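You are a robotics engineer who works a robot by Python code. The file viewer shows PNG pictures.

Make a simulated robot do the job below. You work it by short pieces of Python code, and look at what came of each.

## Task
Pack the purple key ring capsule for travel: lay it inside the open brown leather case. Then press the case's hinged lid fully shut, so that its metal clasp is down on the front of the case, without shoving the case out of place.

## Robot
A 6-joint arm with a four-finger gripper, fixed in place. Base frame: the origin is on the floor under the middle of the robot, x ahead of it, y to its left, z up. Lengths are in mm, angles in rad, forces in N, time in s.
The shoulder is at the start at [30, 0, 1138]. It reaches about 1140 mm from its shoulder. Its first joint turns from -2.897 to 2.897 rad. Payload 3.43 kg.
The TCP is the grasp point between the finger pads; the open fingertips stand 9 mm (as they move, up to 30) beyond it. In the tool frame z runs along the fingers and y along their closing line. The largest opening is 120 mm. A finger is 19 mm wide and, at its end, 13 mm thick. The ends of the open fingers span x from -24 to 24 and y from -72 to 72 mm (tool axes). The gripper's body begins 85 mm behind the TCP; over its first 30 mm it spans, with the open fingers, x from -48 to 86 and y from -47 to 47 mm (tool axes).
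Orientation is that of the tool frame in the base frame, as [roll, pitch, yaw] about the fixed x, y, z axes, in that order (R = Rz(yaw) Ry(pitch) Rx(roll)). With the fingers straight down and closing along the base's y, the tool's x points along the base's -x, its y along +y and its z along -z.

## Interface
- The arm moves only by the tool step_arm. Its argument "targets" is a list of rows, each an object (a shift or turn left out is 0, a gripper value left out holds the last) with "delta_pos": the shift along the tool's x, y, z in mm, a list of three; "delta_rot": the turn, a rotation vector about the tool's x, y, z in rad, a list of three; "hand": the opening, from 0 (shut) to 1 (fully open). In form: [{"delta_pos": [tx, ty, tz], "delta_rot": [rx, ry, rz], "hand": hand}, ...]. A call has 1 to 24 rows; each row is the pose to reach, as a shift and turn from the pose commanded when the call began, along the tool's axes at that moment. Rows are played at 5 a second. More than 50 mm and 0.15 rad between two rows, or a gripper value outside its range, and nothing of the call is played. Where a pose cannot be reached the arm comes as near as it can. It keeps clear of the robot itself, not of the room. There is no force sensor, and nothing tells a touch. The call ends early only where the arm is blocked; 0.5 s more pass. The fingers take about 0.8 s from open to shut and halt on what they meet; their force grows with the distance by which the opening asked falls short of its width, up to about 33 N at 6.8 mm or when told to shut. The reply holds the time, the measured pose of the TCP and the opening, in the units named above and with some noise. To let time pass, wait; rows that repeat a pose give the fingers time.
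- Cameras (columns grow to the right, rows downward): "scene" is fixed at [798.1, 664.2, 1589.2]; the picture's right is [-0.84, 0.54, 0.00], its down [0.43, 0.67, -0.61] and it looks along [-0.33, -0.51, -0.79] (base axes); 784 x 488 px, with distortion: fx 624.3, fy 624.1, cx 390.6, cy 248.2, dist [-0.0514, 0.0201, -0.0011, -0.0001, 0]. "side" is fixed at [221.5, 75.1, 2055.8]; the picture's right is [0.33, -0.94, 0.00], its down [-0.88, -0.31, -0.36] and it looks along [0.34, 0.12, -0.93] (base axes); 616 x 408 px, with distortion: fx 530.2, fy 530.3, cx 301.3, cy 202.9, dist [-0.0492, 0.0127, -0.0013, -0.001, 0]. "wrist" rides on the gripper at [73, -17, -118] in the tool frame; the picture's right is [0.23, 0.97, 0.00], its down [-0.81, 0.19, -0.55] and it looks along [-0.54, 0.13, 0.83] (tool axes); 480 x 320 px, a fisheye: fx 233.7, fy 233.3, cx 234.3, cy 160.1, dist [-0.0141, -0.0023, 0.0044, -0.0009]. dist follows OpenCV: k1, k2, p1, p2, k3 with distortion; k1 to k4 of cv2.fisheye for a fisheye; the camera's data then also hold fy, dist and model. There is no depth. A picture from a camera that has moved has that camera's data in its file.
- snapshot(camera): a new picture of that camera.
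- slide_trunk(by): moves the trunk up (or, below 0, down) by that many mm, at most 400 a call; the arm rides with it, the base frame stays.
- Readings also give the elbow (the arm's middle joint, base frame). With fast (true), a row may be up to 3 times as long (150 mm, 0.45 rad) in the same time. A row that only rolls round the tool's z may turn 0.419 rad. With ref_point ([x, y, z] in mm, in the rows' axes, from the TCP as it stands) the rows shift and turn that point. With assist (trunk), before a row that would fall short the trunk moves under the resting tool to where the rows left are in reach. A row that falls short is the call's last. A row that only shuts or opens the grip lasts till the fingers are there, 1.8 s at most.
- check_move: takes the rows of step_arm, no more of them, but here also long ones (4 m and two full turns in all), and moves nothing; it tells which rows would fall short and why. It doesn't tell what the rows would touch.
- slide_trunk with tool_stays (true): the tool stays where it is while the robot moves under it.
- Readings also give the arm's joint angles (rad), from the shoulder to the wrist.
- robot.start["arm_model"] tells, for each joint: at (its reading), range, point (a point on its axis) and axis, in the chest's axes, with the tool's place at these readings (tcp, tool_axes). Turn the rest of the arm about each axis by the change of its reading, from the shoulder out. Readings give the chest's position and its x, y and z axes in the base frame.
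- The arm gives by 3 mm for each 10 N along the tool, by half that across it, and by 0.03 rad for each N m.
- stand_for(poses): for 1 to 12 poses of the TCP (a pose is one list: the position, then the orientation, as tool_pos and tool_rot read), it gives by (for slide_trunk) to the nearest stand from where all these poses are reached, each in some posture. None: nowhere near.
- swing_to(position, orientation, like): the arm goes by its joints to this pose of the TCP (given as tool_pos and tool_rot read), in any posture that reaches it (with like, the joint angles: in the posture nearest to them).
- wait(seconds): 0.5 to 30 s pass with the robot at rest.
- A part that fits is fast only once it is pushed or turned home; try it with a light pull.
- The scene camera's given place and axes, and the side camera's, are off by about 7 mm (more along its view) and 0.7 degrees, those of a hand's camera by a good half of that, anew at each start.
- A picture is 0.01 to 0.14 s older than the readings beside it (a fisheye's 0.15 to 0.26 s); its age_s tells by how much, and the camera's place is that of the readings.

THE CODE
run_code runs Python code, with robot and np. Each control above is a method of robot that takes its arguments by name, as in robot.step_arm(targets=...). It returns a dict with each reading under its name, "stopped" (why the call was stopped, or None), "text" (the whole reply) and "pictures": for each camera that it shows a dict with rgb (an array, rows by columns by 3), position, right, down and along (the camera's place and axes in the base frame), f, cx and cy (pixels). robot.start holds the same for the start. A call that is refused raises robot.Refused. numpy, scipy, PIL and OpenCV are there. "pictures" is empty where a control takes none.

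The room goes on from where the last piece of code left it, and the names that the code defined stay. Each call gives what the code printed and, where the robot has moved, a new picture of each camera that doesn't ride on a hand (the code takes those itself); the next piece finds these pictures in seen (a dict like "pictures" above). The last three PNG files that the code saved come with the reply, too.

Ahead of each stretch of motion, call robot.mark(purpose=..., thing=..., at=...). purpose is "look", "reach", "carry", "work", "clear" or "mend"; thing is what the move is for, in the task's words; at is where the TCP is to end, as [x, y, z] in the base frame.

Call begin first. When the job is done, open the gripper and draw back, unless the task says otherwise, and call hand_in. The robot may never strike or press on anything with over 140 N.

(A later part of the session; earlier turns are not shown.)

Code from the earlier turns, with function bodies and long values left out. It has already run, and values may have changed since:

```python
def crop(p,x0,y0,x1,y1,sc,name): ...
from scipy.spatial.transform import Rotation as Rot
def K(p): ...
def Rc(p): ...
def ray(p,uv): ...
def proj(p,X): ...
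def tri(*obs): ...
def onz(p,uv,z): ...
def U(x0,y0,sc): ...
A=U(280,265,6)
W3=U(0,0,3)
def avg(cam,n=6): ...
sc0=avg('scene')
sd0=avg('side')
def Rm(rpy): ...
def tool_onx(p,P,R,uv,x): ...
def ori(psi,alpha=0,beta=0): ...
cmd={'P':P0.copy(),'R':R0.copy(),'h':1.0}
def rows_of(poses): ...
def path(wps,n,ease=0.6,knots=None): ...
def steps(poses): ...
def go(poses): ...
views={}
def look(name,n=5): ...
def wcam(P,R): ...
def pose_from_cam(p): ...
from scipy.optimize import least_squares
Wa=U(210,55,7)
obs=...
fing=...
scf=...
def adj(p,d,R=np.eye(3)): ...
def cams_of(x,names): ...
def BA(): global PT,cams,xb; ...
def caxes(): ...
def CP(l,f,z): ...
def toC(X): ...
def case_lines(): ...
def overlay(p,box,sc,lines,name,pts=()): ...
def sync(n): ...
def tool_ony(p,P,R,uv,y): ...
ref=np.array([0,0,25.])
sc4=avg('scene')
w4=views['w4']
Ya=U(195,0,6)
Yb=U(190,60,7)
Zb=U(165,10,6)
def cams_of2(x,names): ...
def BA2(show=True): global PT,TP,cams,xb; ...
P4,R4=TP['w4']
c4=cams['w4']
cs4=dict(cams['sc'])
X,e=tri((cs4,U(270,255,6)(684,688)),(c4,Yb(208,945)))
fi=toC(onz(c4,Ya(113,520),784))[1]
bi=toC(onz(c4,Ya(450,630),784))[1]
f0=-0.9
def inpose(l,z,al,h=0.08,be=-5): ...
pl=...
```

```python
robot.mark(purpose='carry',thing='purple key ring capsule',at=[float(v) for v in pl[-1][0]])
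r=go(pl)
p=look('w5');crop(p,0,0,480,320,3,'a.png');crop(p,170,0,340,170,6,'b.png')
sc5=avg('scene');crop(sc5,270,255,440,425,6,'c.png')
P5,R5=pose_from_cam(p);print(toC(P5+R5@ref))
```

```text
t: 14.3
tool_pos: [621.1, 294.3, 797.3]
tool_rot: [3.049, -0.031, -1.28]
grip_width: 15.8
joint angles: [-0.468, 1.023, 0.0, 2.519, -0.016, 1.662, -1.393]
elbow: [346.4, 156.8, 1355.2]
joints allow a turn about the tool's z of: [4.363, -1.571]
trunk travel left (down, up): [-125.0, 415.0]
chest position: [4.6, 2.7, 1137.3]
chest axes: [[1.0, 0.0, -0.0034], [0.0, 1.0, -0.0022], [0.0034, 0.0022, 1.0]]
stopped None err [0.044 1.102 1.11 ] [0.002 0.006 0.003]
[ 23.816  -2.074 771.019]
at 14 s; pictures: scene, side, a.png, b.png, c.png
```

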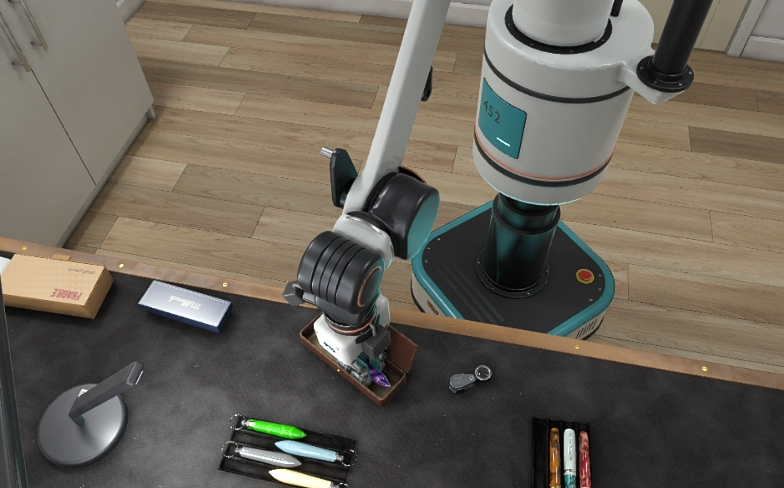

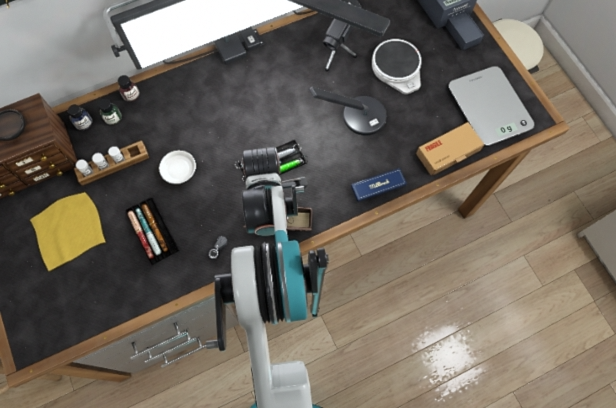

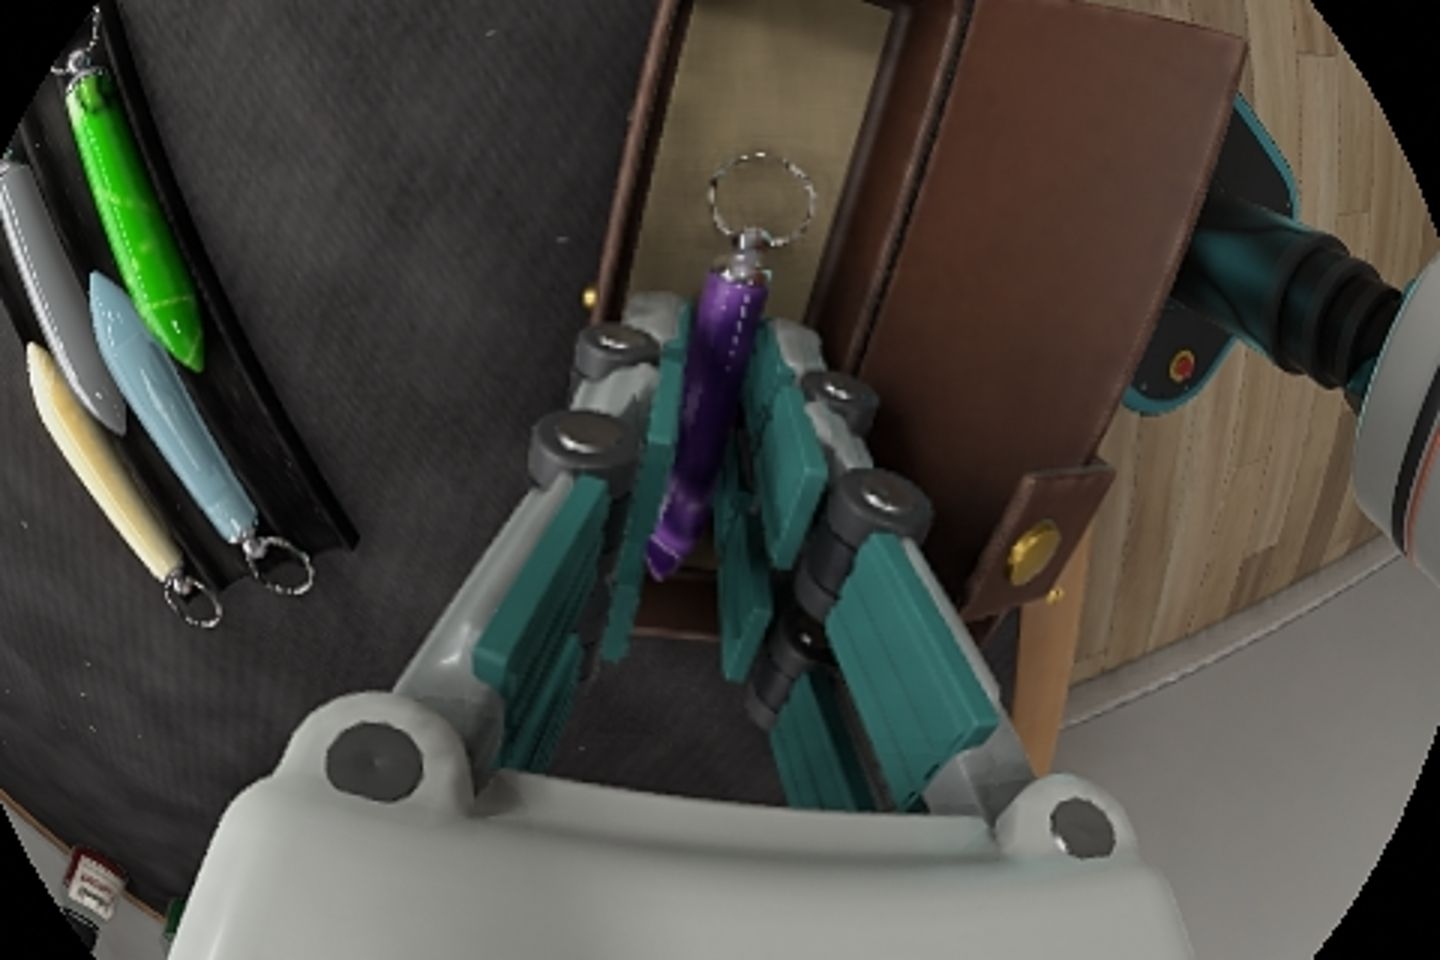

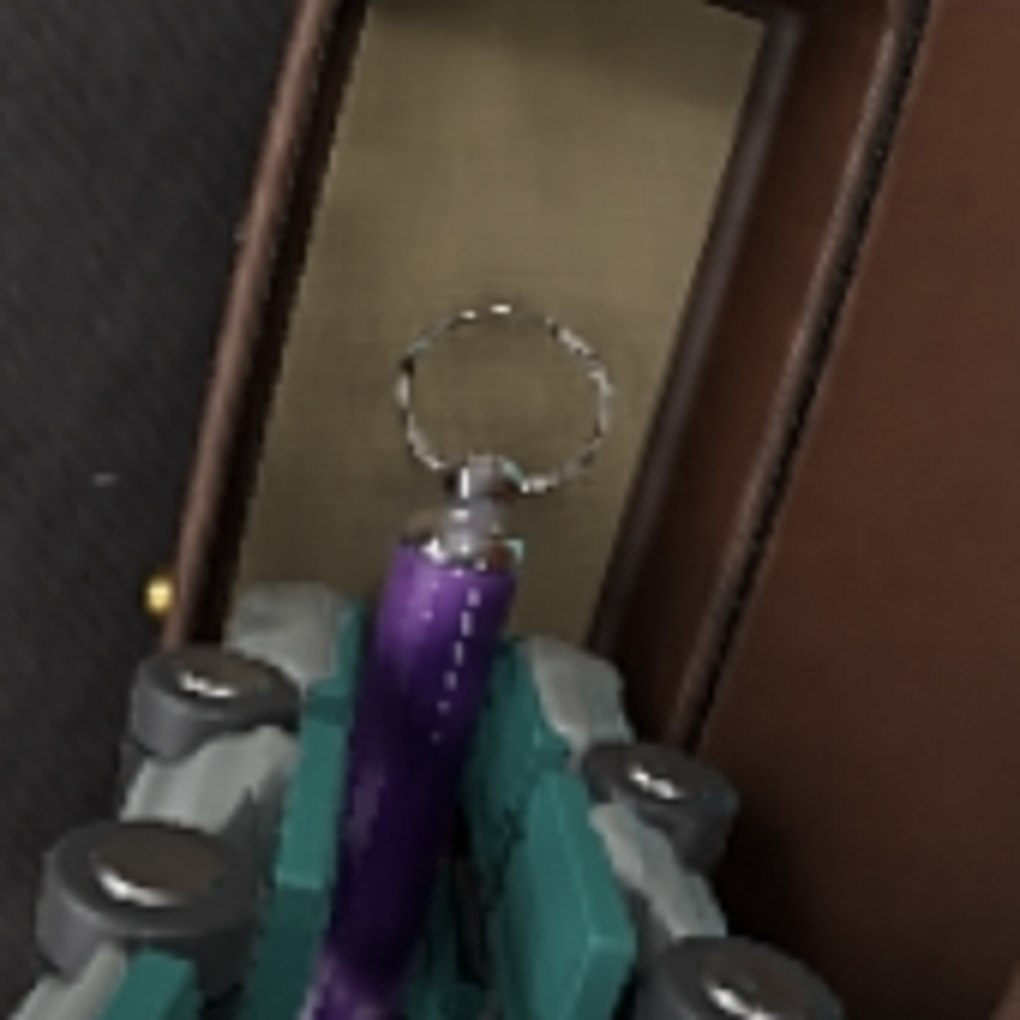

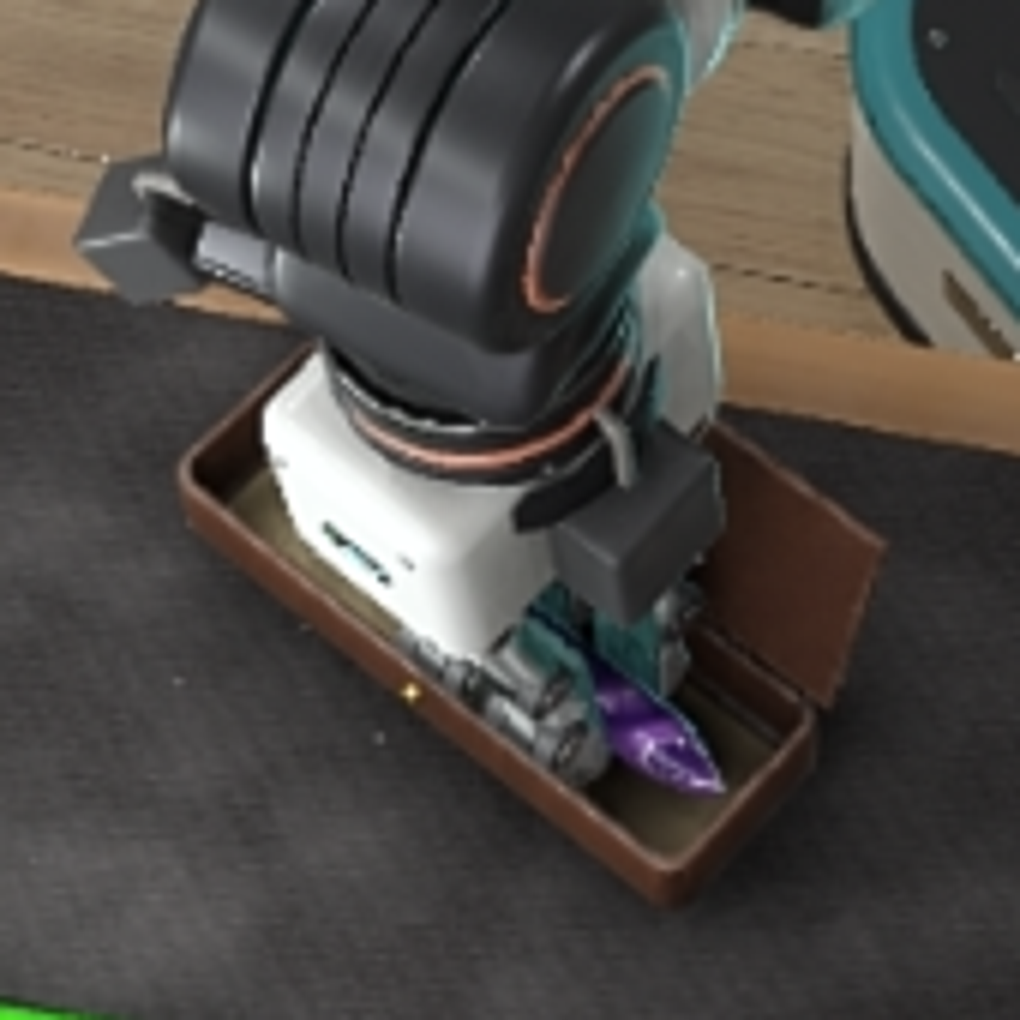

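```python
Vb=U(170,0,6)
for k,uv in {'clasp':W3(1033,552),'L1':W3(1248,39),'stud':Vb(160,594),'tab1':W3(1025,474),'tab3':W3(1115,470),'floorM':Vb(765,22),'estop':W3(1182,366),'green':W3(196,372),'blue':W3(92,270),'cream':W3(29,341),'grey':W3(123,435)}.items(): obs[k]['w5']=uv
BA2()
P5,R5=TP['w5'];c5=cams['w5'];print('ref',toC(P5+R5@ref))
for nm,l in(('front inner',((305,120),(245,360),(188,630))),('back inner',((868,100),(770,420),(672,720)))):
    print(nm,[(R5.T@(onz(c5,Vb(*uv),784.3)-P5)).round(1).tolist() for uv in l],[toC(onz(c5,Vb(*uv),784.3))[:2].round(1).tolist() for uv in l])
print('tab in tool',R5.T@(PT['tab1']-P5))
for k in('clasp','L1','L2','stud','hingeM','hingeP','floorP','floorM','floorMF','tab1','tab3','scrB'):print(k,toC(PT[k]).round(1))
```

```text
sc rms 0.25 [('hingeM', [-0.2, -0.9])]
sd rms 0.3 [('label', [0.5, 1.1])]
w1 rms 0.37 []
w0 rms 0.32 []
w2 rms 0.26 []
w3 rms 0.25 []
w4 rms 0.31 []
w5 rms 0.23 []
[[ -1.008   1.794  -7.097  -6.864 -13.244   2.869]
 [ -1.032  -1.958  -0.25   -4.911   1.327   1.056]
 [ -1.292   0.584   2.746  -1.393   0.313   0.733]
 [  0.16    1.029  -0.37    0.779   0.042   0.239]
 [ -0.355  -0.06    0.006  -0.138   0.985  -0.209]
 [ -1.015   0.201   0.851   0.911  -0.653   0.151]
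 [  0.129  -0.258  -1.331   0.107   0.593  -0.353]
 [  0.381  -0.044   0.004  -0.619  -1.     -1.011]
 [  0.496  -0.688   0.699  -0.228   0.651   0.825]]
ref [ 23.012  -1.81  771.72 ]
front inner [[72.6, -23.9, 12.5], [49.8, -24.4, 11.7], [23.2, -24.6, 10.9]] [[-49.1, 23.5], [-26.3, 23.9], [0.4, 24.1]]
back inner [[89.4, 25.0, 17.4], [55.8, 24.8, 16.4], [23.2, 24.8, 15.3]] [[-66.2, -25.6], [-32.5, -25.5], [0.1, -25.5]]
tab in tool [ 36.927  33.993 -45.166]
clasp [  0.5 -37.7 845.6]
L1 [-81.5 -49.4 835. ]
L2 [ 83.  -48.8 835.7]
stud [  1.   27.4 772.8]
hingeM [-81.2 -29.4 784.2]
hingeP [ 83.6 -29.3 785.4]
floorP [ 76.5 -21.6 761.7]
floorM [-74.9 -21.4 760.8]
floorMF [-74.   19.7 763.5]
tab1 [-11.8 -29.1 845.8]
tab3 [-11.8 -52.8 837.9]
scrB [-86.8 -57.2 757.7]
at 14 s; pictures: none, as the robot has not moved
```

```python
robot.mark(purpose='clear',thing='purple key ring capsule',at=[float(v) for v in cmd['P']])
r=go([(cmd['P'],cmd['R'],20/120)])
p=look('w6');crop(p,130,0,380,230,4,'a.png')
sc6=avg('scene');crop(sc6,270,255,440,425,6,'c.png')
del views['w6'];w6=p
```

```text
t: 19.6
tool_pos: [621.4, 294.4, 797.0]
tool_rot: [3.049, -0.033, -1.28]
grip_width: 19.5
joint angles: [-0.468, 1.025, 0.0, 2.519, -0.016, 1.662, -1.393]
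elbow: [346.4, 156.8, 1355.2]
joints allow a turn about the tool's z of: [4.363, -1.571]
trunk travel left (down, up): [-125.0, 415.0]
chest position: [4.5, 2.8, 1137.3]
chest axes: [[1.0, 0.0, -0.0034], [0.0, 1.0, -0.0022], [0.0034, 0.0022, 1.0]]
stopped None err [0.344 1.202 0.81 ] [0.    0.006 0.003]
at 20 s; pictures: scene, side, a.png, c.png
```

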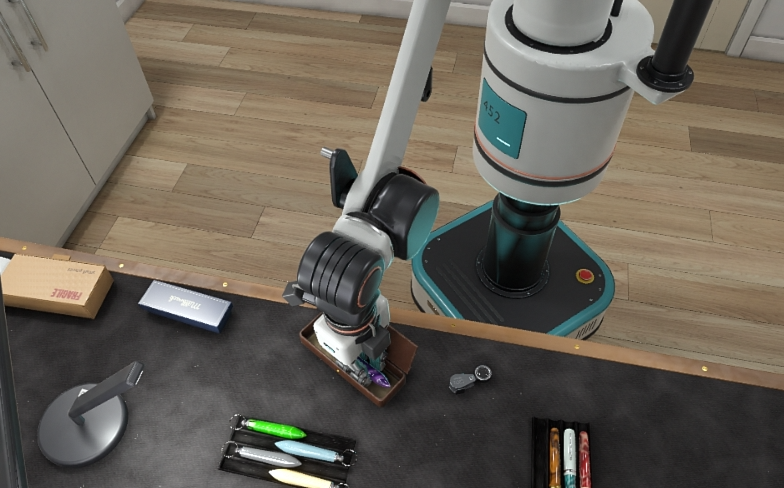

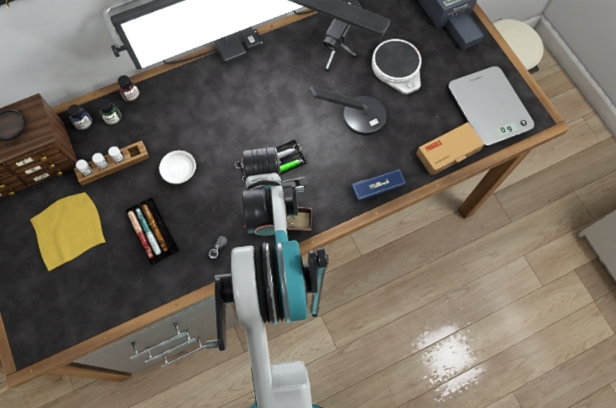

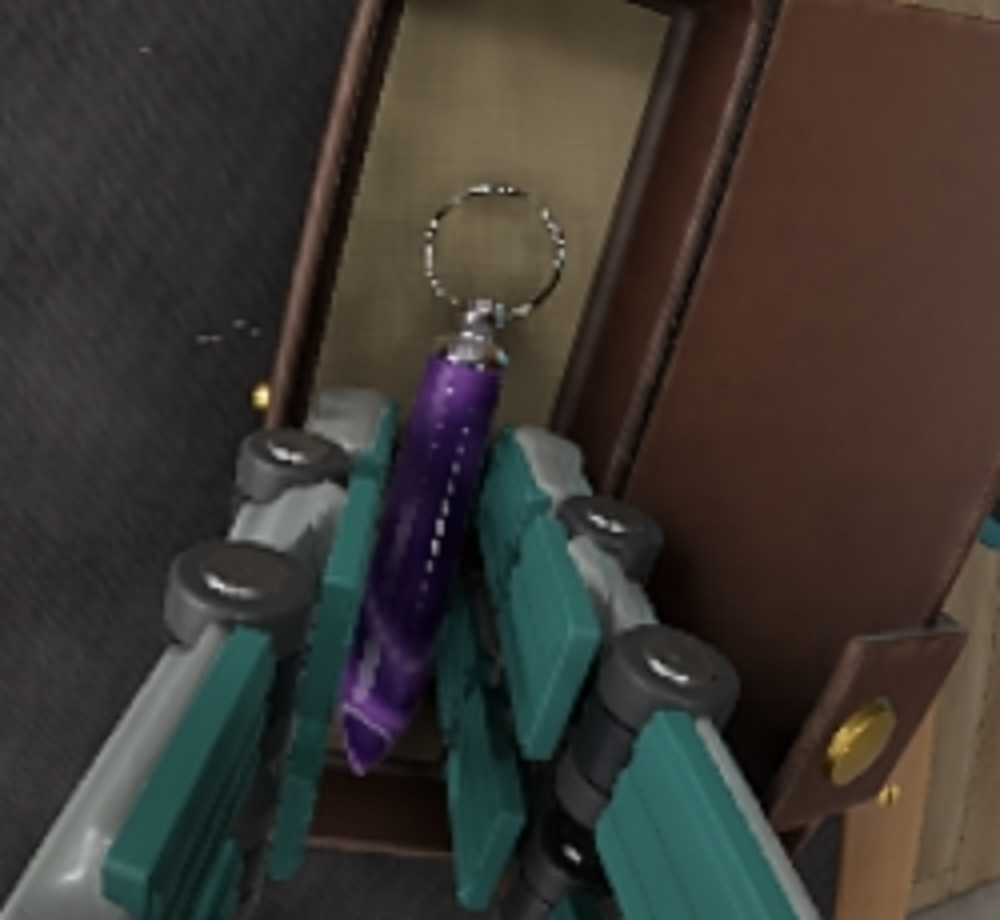

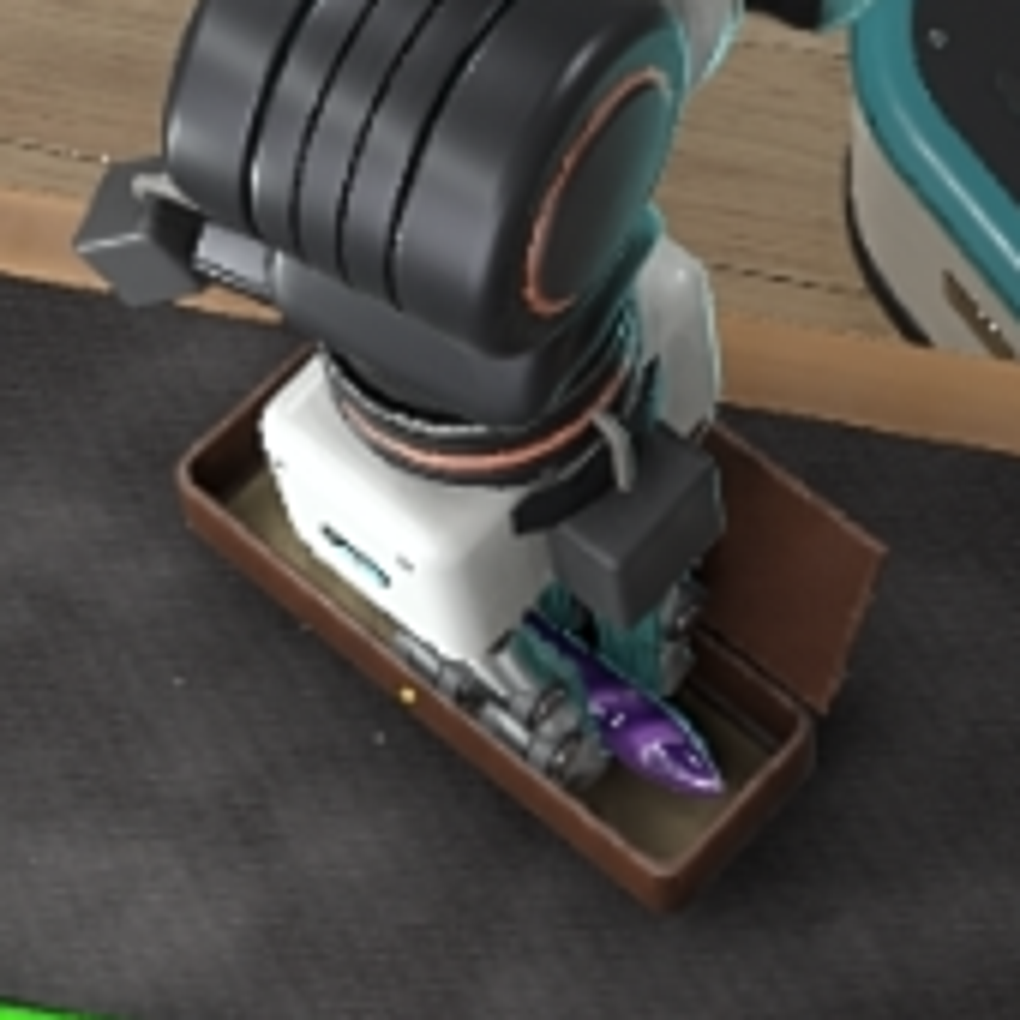

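```python
Pu=cmd['P']-cmd['R'][:,2]*10
robot.mark(purpose='clear',thing='purple key ring capsule',at=[float(v) for v in Pu])
r=go(path([(Pu,cmd['R'],cmd['h'])],2,ease=0))
p=look('w7');crop(p,130,0,380,230,4,'a.png');del views['w7'];w7=p
sc7=avg('scene');crop(sc7,270,255,440,425,6,'c.png')
```

```text
t: 20.3
tool_pos: [622.0, 295.2, 806.9]
tool_rot: [3.049, -0.033, -1.28]
grip_width: 19.5
joint angles: [-0.468, 1.005, 0.0, 2.505, -0.016, 1.663, -1.393]
elbow: [348.5, 159.9, 1360.6]
joints allow a turn about the tool's z of: [4.363, -1.571]
trunk travel left (down, up): [-125.0, 415.0]
chest position: [4.8, 2.8, 1137.3]
chest axes: [[1.0, 0.0, -0.0036], [0.0, 1.0, -0.0022], [0.0036, 0.0022, 1.0]]
stopped None err [0.207 1.421 0.754] [0.    0.006 0.003]
at 20 s; pictures: scene, side, a.png, c.png
```

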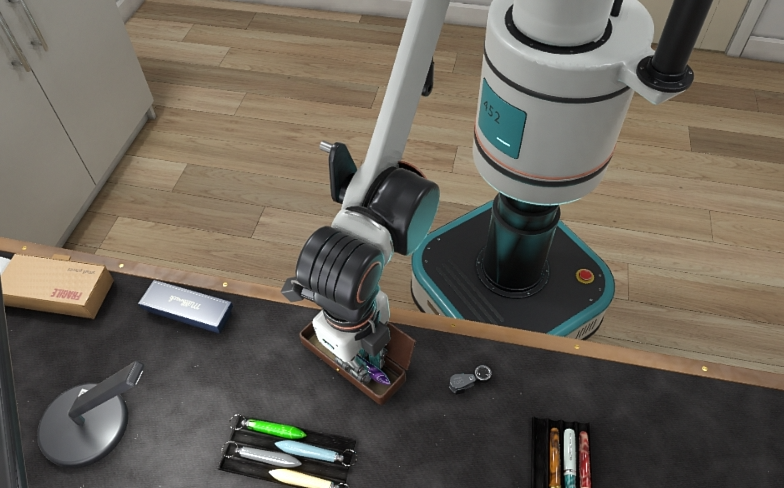

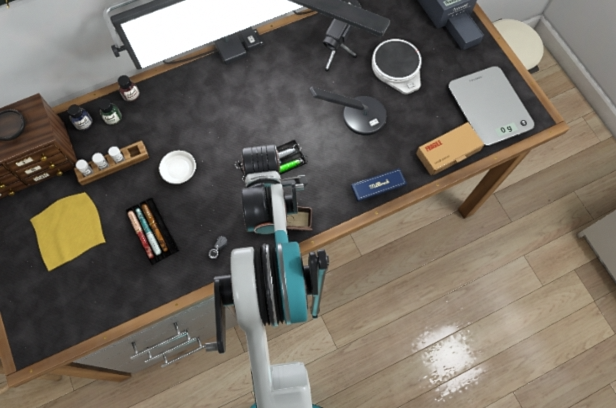

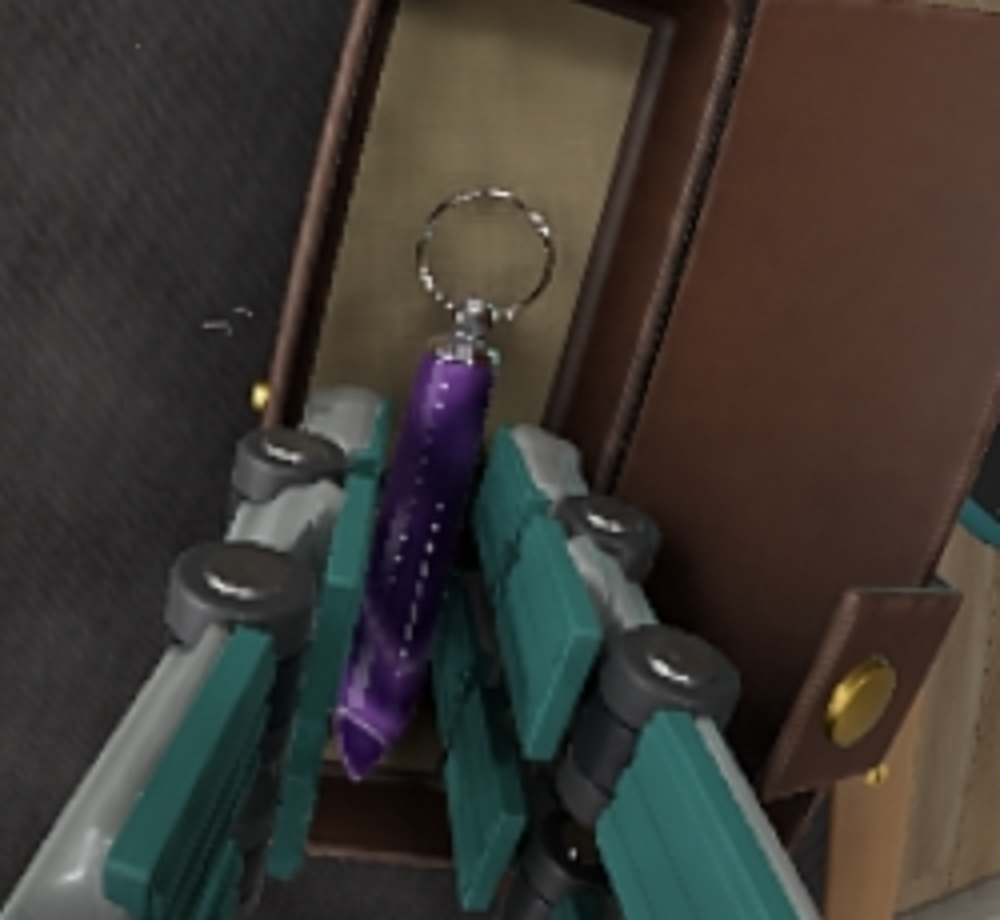

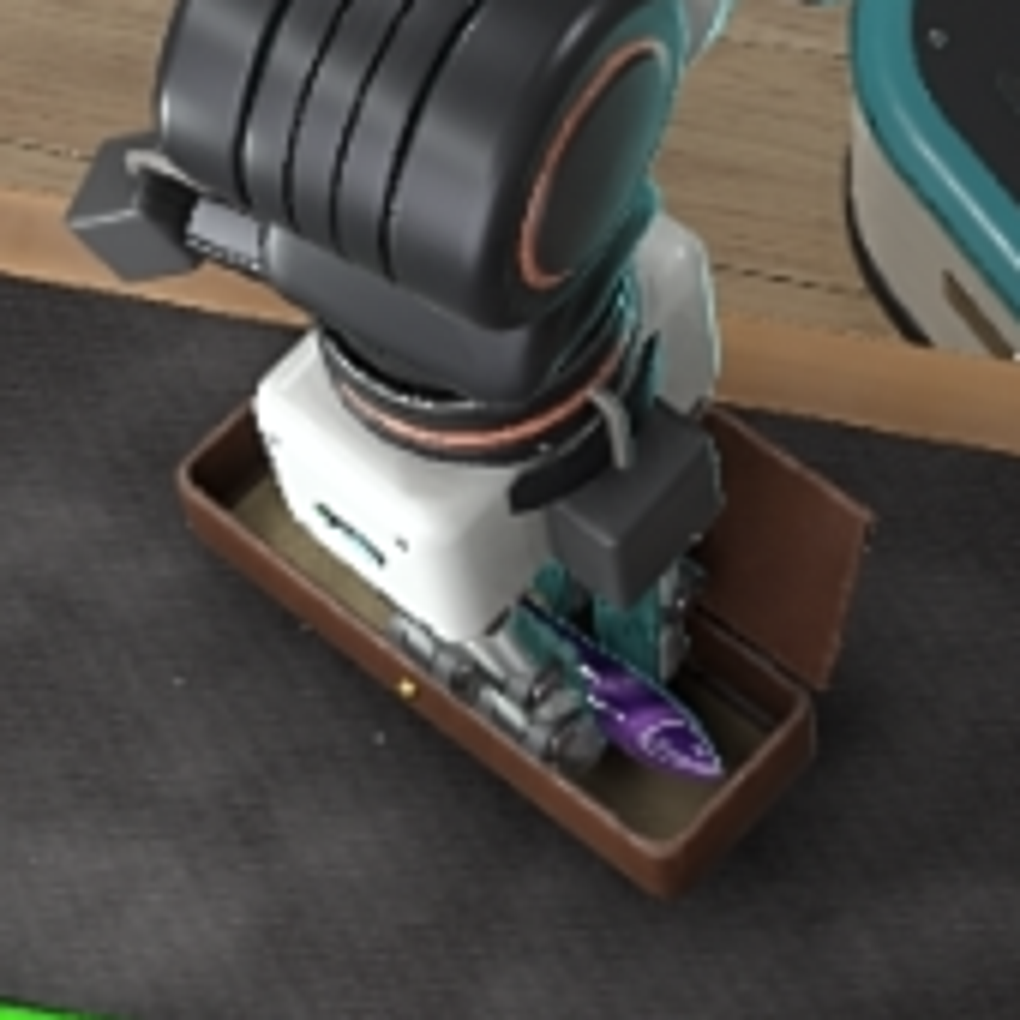

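```python
from scipy.ndimage import map_coordinates
c2=cams['w2'];P2,R2=TP['w2']
a=PT['neck']-PT['tip'];a/=np.linalg.norm(a)
img=c2['rgb'].astype(float);chroma=(img[...,2]+img[...,0])/2-img[...,1]
for s_ in(15,20,25,30,35,40,45,50,55,60,70,80):
    X=PT['tip']+a*s_;n=np.cross(a,X-c2['position']);n/=np.linalg.norm(n)
    t=np.arange(-13,13.01,.1);uv=proj(c2,X+t[:,None]*n)
    v=map_coordinates(chroma,[uv[:,1],uv[:,0]],order=1);b=map_coordinates(img[...,2],[uv[:,1],uv[:,0]],order=1)
    def edge(v,t):
        bg=np.median(v[:15]);i=np.argmax(v>bg+8);top=v[i:i+18].max();j=np.argmax(v>(bg+top)/2);return t[j]
    print(s_,round(edge(v[::-1],t[::-1])-edge(v,t),1),round(edge(b[::-1],t[::-1])-edge(b,t),1))
def tipw(p):
    return p['rgb']
crop(np.hstack([views['w5']['rgb'][60:220,170:320],w6['rgb'][60:220,170:320],w7['rgb'][60:220,170:320]]),0,0,450,160,3.5,'a.png')
```

```text
15 14.4 13.5
20 16.1 15.0
25 16.4 15.4
30 16.5 15.6
35 16.4 16.2
40 16.1 15.5
45 15.3 15.5
50 14.8 14.9
55 14.4 14.7
60 14.4 14.2
70 13.6 13.0
80 12.9 12.5
at 20 s; pictures: a.png
```

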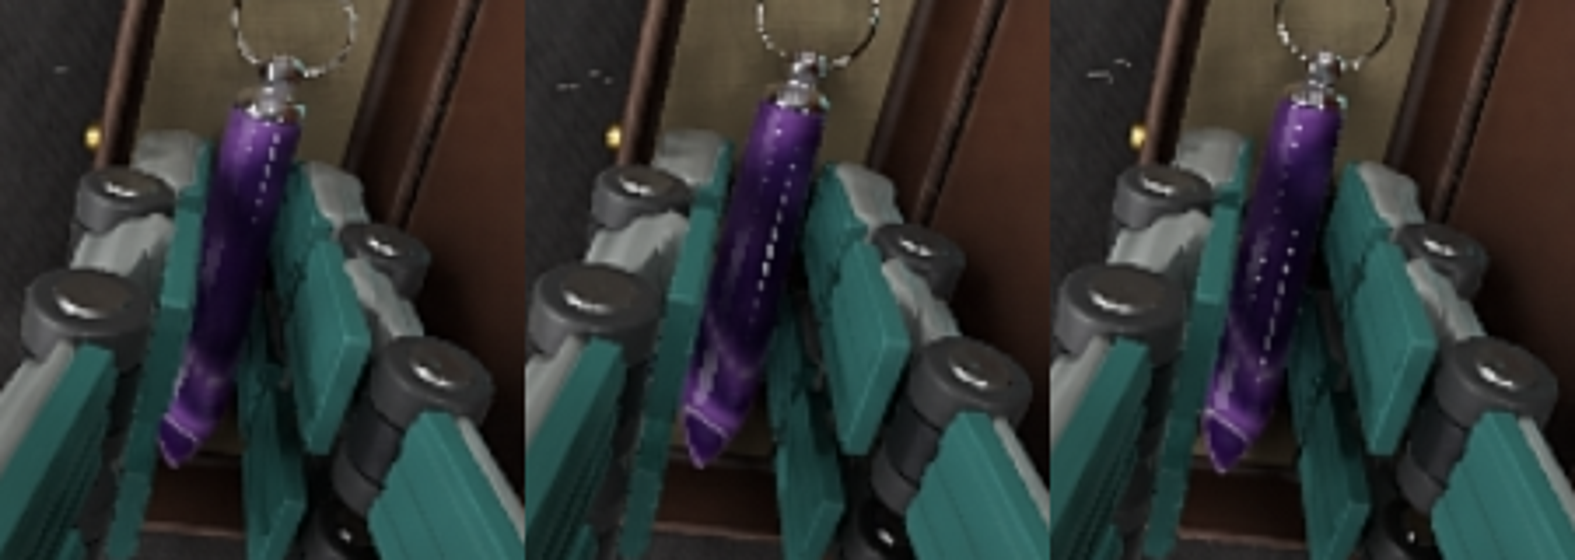

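```python
Pd=cmd['P']+cmd['R'][:,2]*9.5
robot.mark(purpose='mend',thing='brown leather case',at=[float(v) for v in Pd])
r=go(path([(Pd,cmd['R'],cmd['h'])],3,ease=0.5)+[(Pd,cmd['R'],17.5/120)])
p=look('w8');crop(p,130,0,380,230,4,'a.png');del views['w8'];w8=p
sc8=avg('scene');crop(sc8,270,255,440,425,6,'c.png')
```

```text
t: 21.5
tool_pos: [621.3, 294.9, 797.2]
tool_rot: [3.047, -0.033, -1.28]
grip_width: 16.4
joint angles: [-0.468, 1.025, 0.0, 2.517, -0.016, 1.663, -1.393]
elbow: [347.3, 159.5, 1356.9]
joints allow a turn about the tool's z of: [4.363, -1.571]
trunk travel left (down, up): [-125.0, 415.0]
chest position: [4.8, 2.8, 1137.2]
chest axes: [[1.0, 0.0, -0.0036], [0.0, 1.0, -0.0022], [0.0036, 0.0022, 1.0]]
stopped None err [0.207 1.673 0.513] [-0.     0.008  0.003]
at 22 s; pictures: scene, side, a.png, c.png
```

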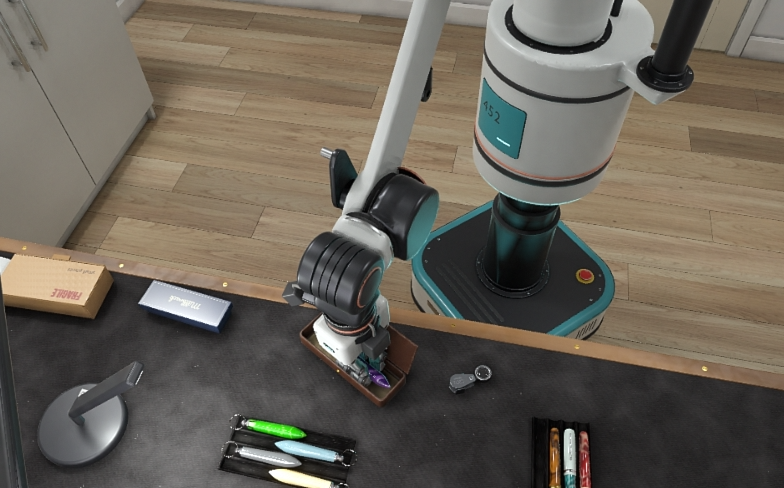

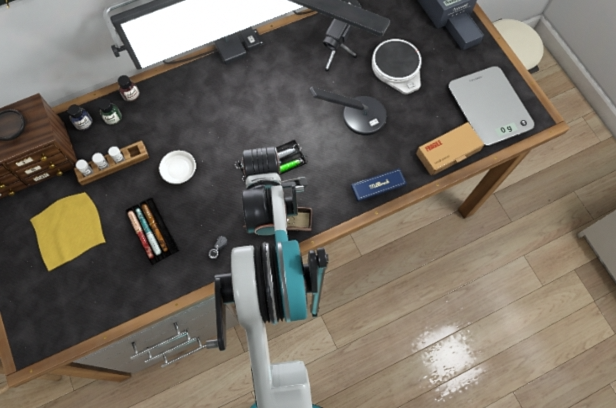

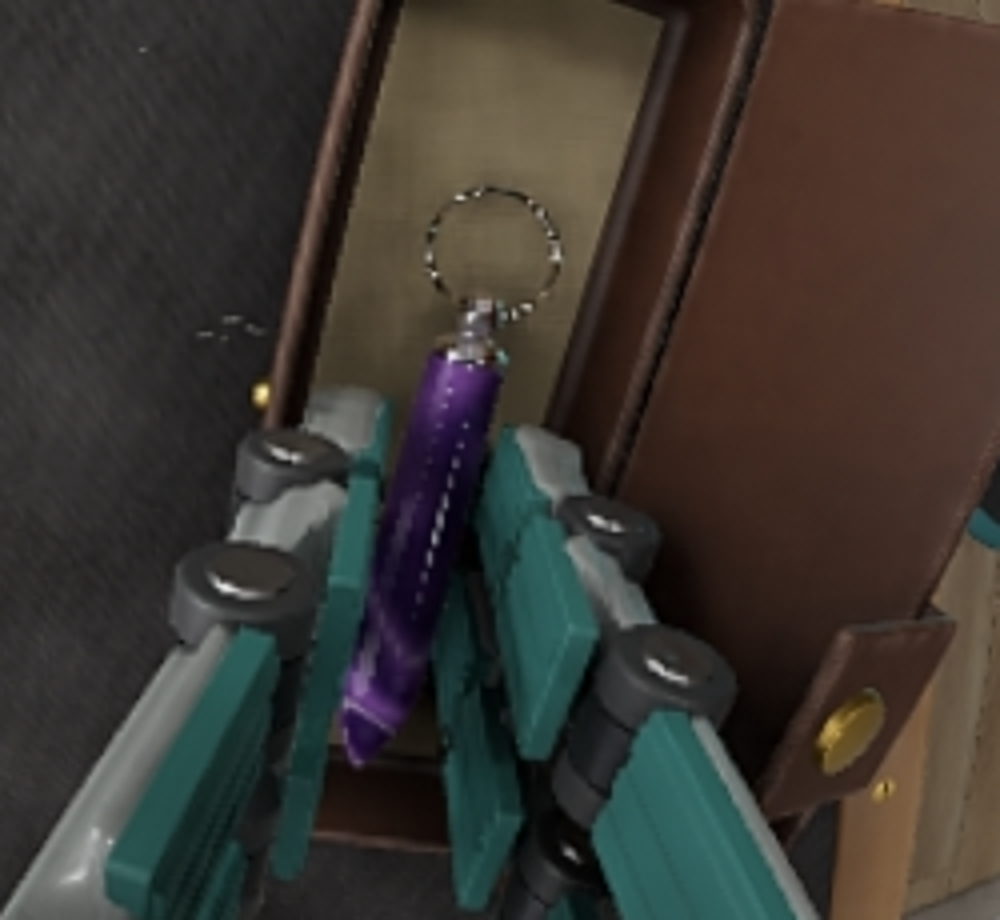

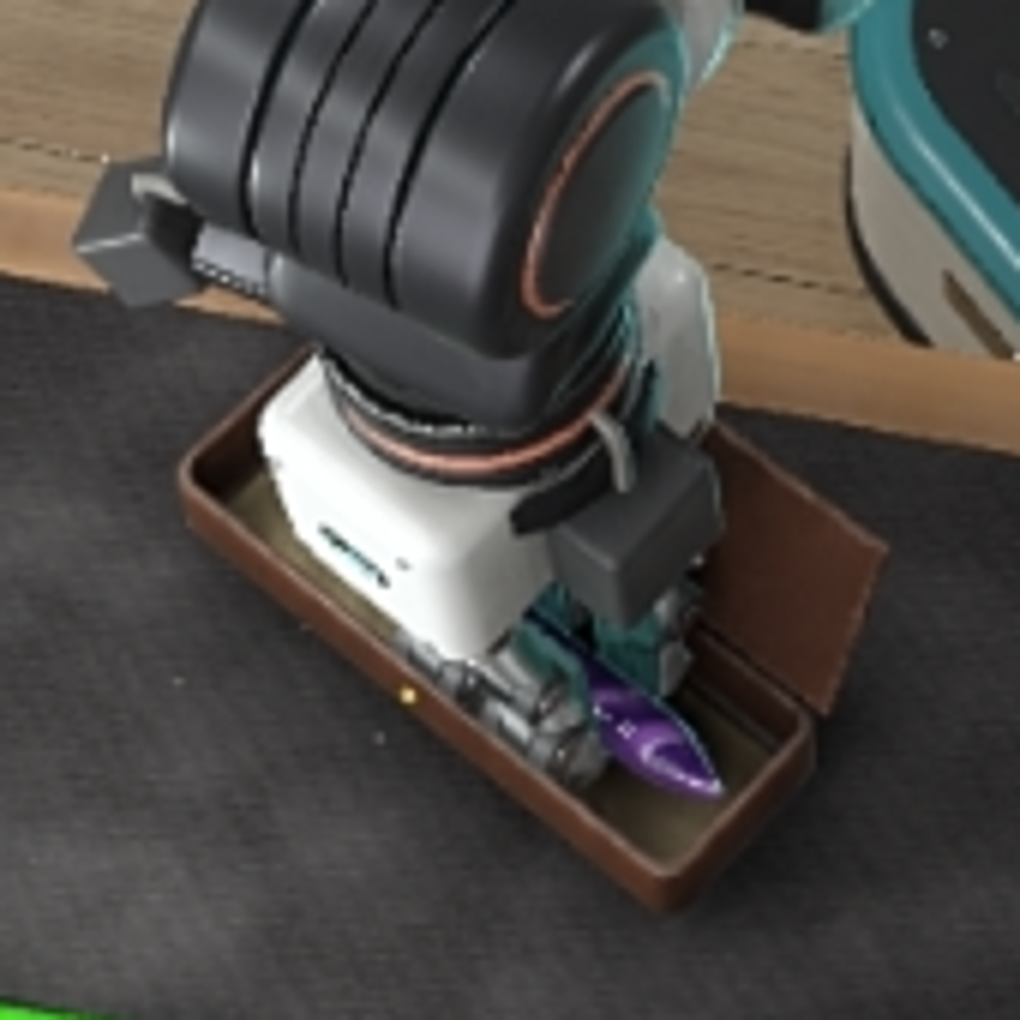

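```python
def gam(a): return (255*(a/255.)**0.6).astype(np.uint8)
ims=[gam(q['rgb'][85:165,185:300]) for q in(views['w5'],w6,w7,w8)]
crop(np.vstack([np.hstack(ims[:2]),np.hstack(ims[2:])]),0,0,230,160,6.5,'a.png')
ims=[gam(q['rgb'][355:410,345:410]) for q in(sc5,sc6,sc7,sc8)]
crop(np.vstack([np.hstack(ims[:2]),np.hstack(ims[2:])]),0,0,130,110,10,'b.png')
wn=look('tmp');del views['tmp'];print(np.abs(wn['rgb'].astype(int)-w8['rgb'])[85:165,185:300].mean())
```

```text
0.39507246376811594
at 22 s; pictures: a.png, b.png
```

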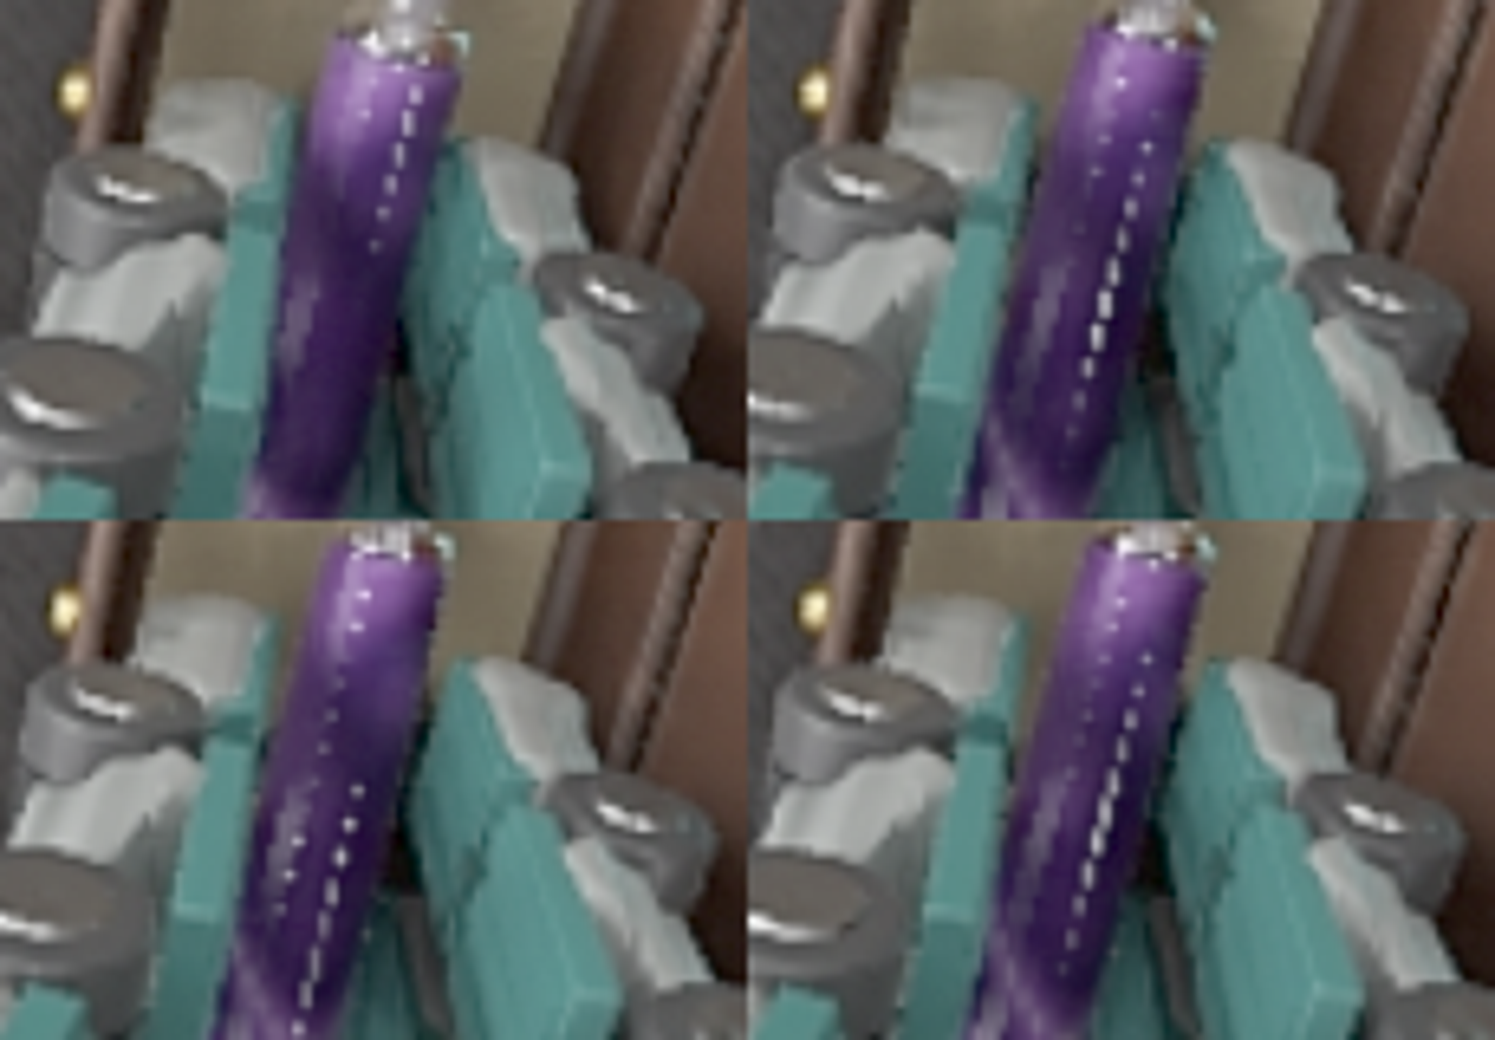

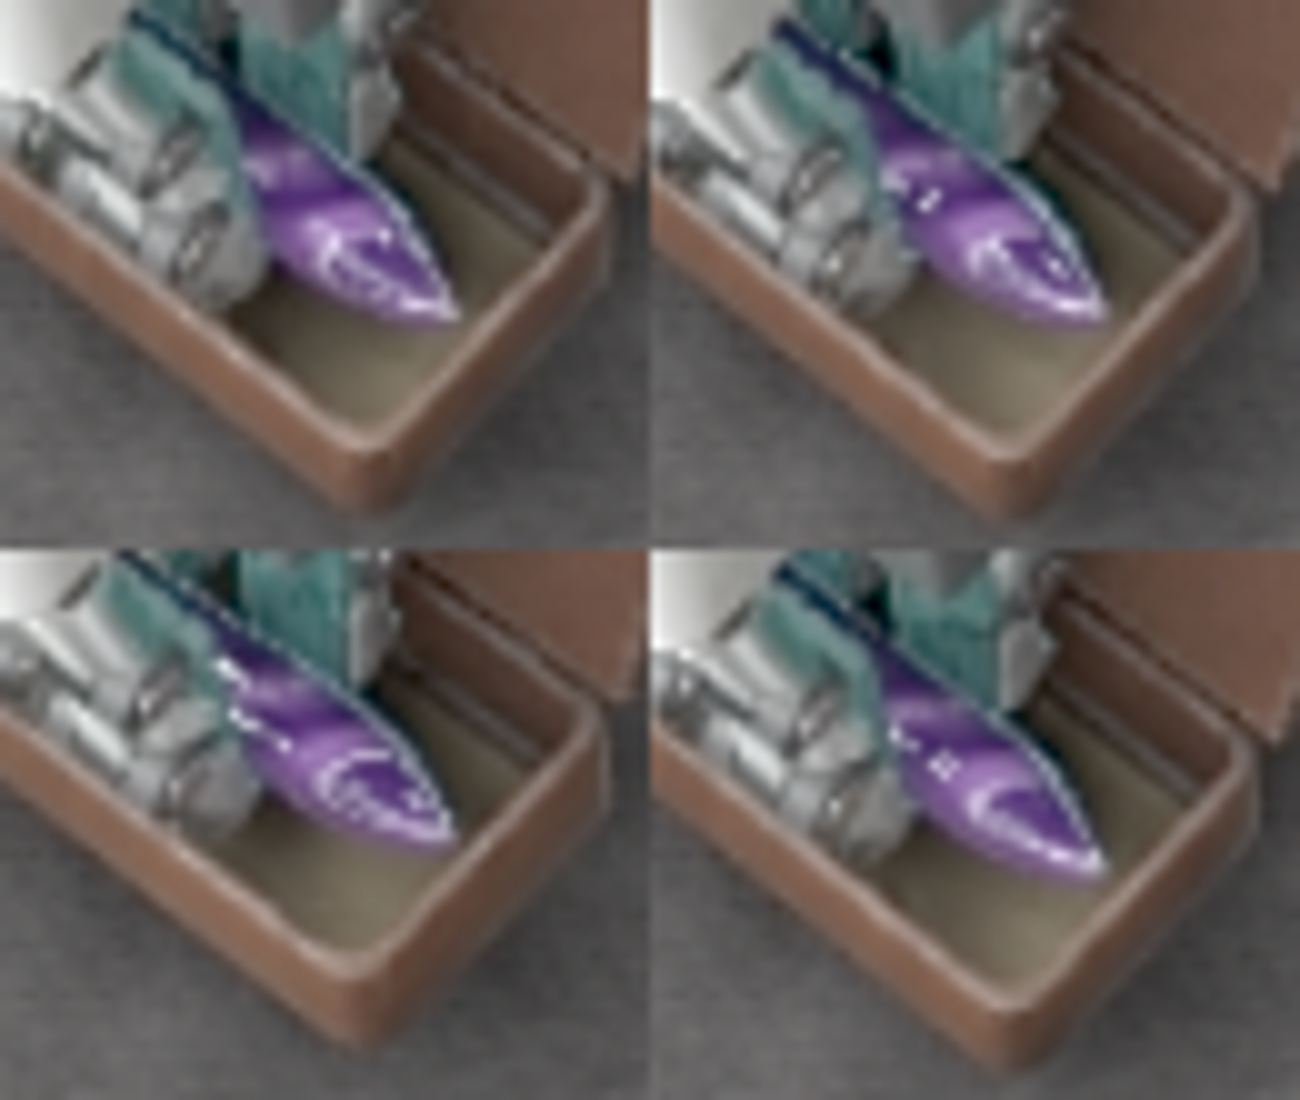

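```python
Pu=cmd['P']-cmd['R'][:,2]*12
robot.mark(purpose='clear',thing='purple key ring capsule',at=[float(v) for v in Pu])
r=go(path([(Pu,cmd['R'],cmd['h'])],3,ease=0.3))
p=look('w9');crop(p,130,0,380,230,4,'a.png');del views['w9'];w9=p
sc9=avg('scene');crop(sc9,270,255,440,425,6,'c.png')
```

```text
t: 22.7
tool_pos: [620.1, 294.8, 808.0]
tool_rot: [3.045, -0.035, -1.278]
grip_width: 17.0
joint angles: [-0.469, 1.004, 0.0, 2.499, -0.017, 1.667, -1.393]
elbow: [343.3, 162.5, 1361.6]
joints allow a turn about the tool's z of: [4.363, -1.571]
trunk travel left (down, up): [-125.0, 415.0]
chest position: [4.7, 2.8, 1137.3]
chest axes: [[1.0, 0.0, -0.0035], [0.0, 1.0, -0.0022], [0.0035, 0.0022, 1.0]]
stopped None err [-1.877  0.876 -0.635] [-0.003  0.009  0.004]
at 23 s; pictures: scene, side, a.png, c.png
```

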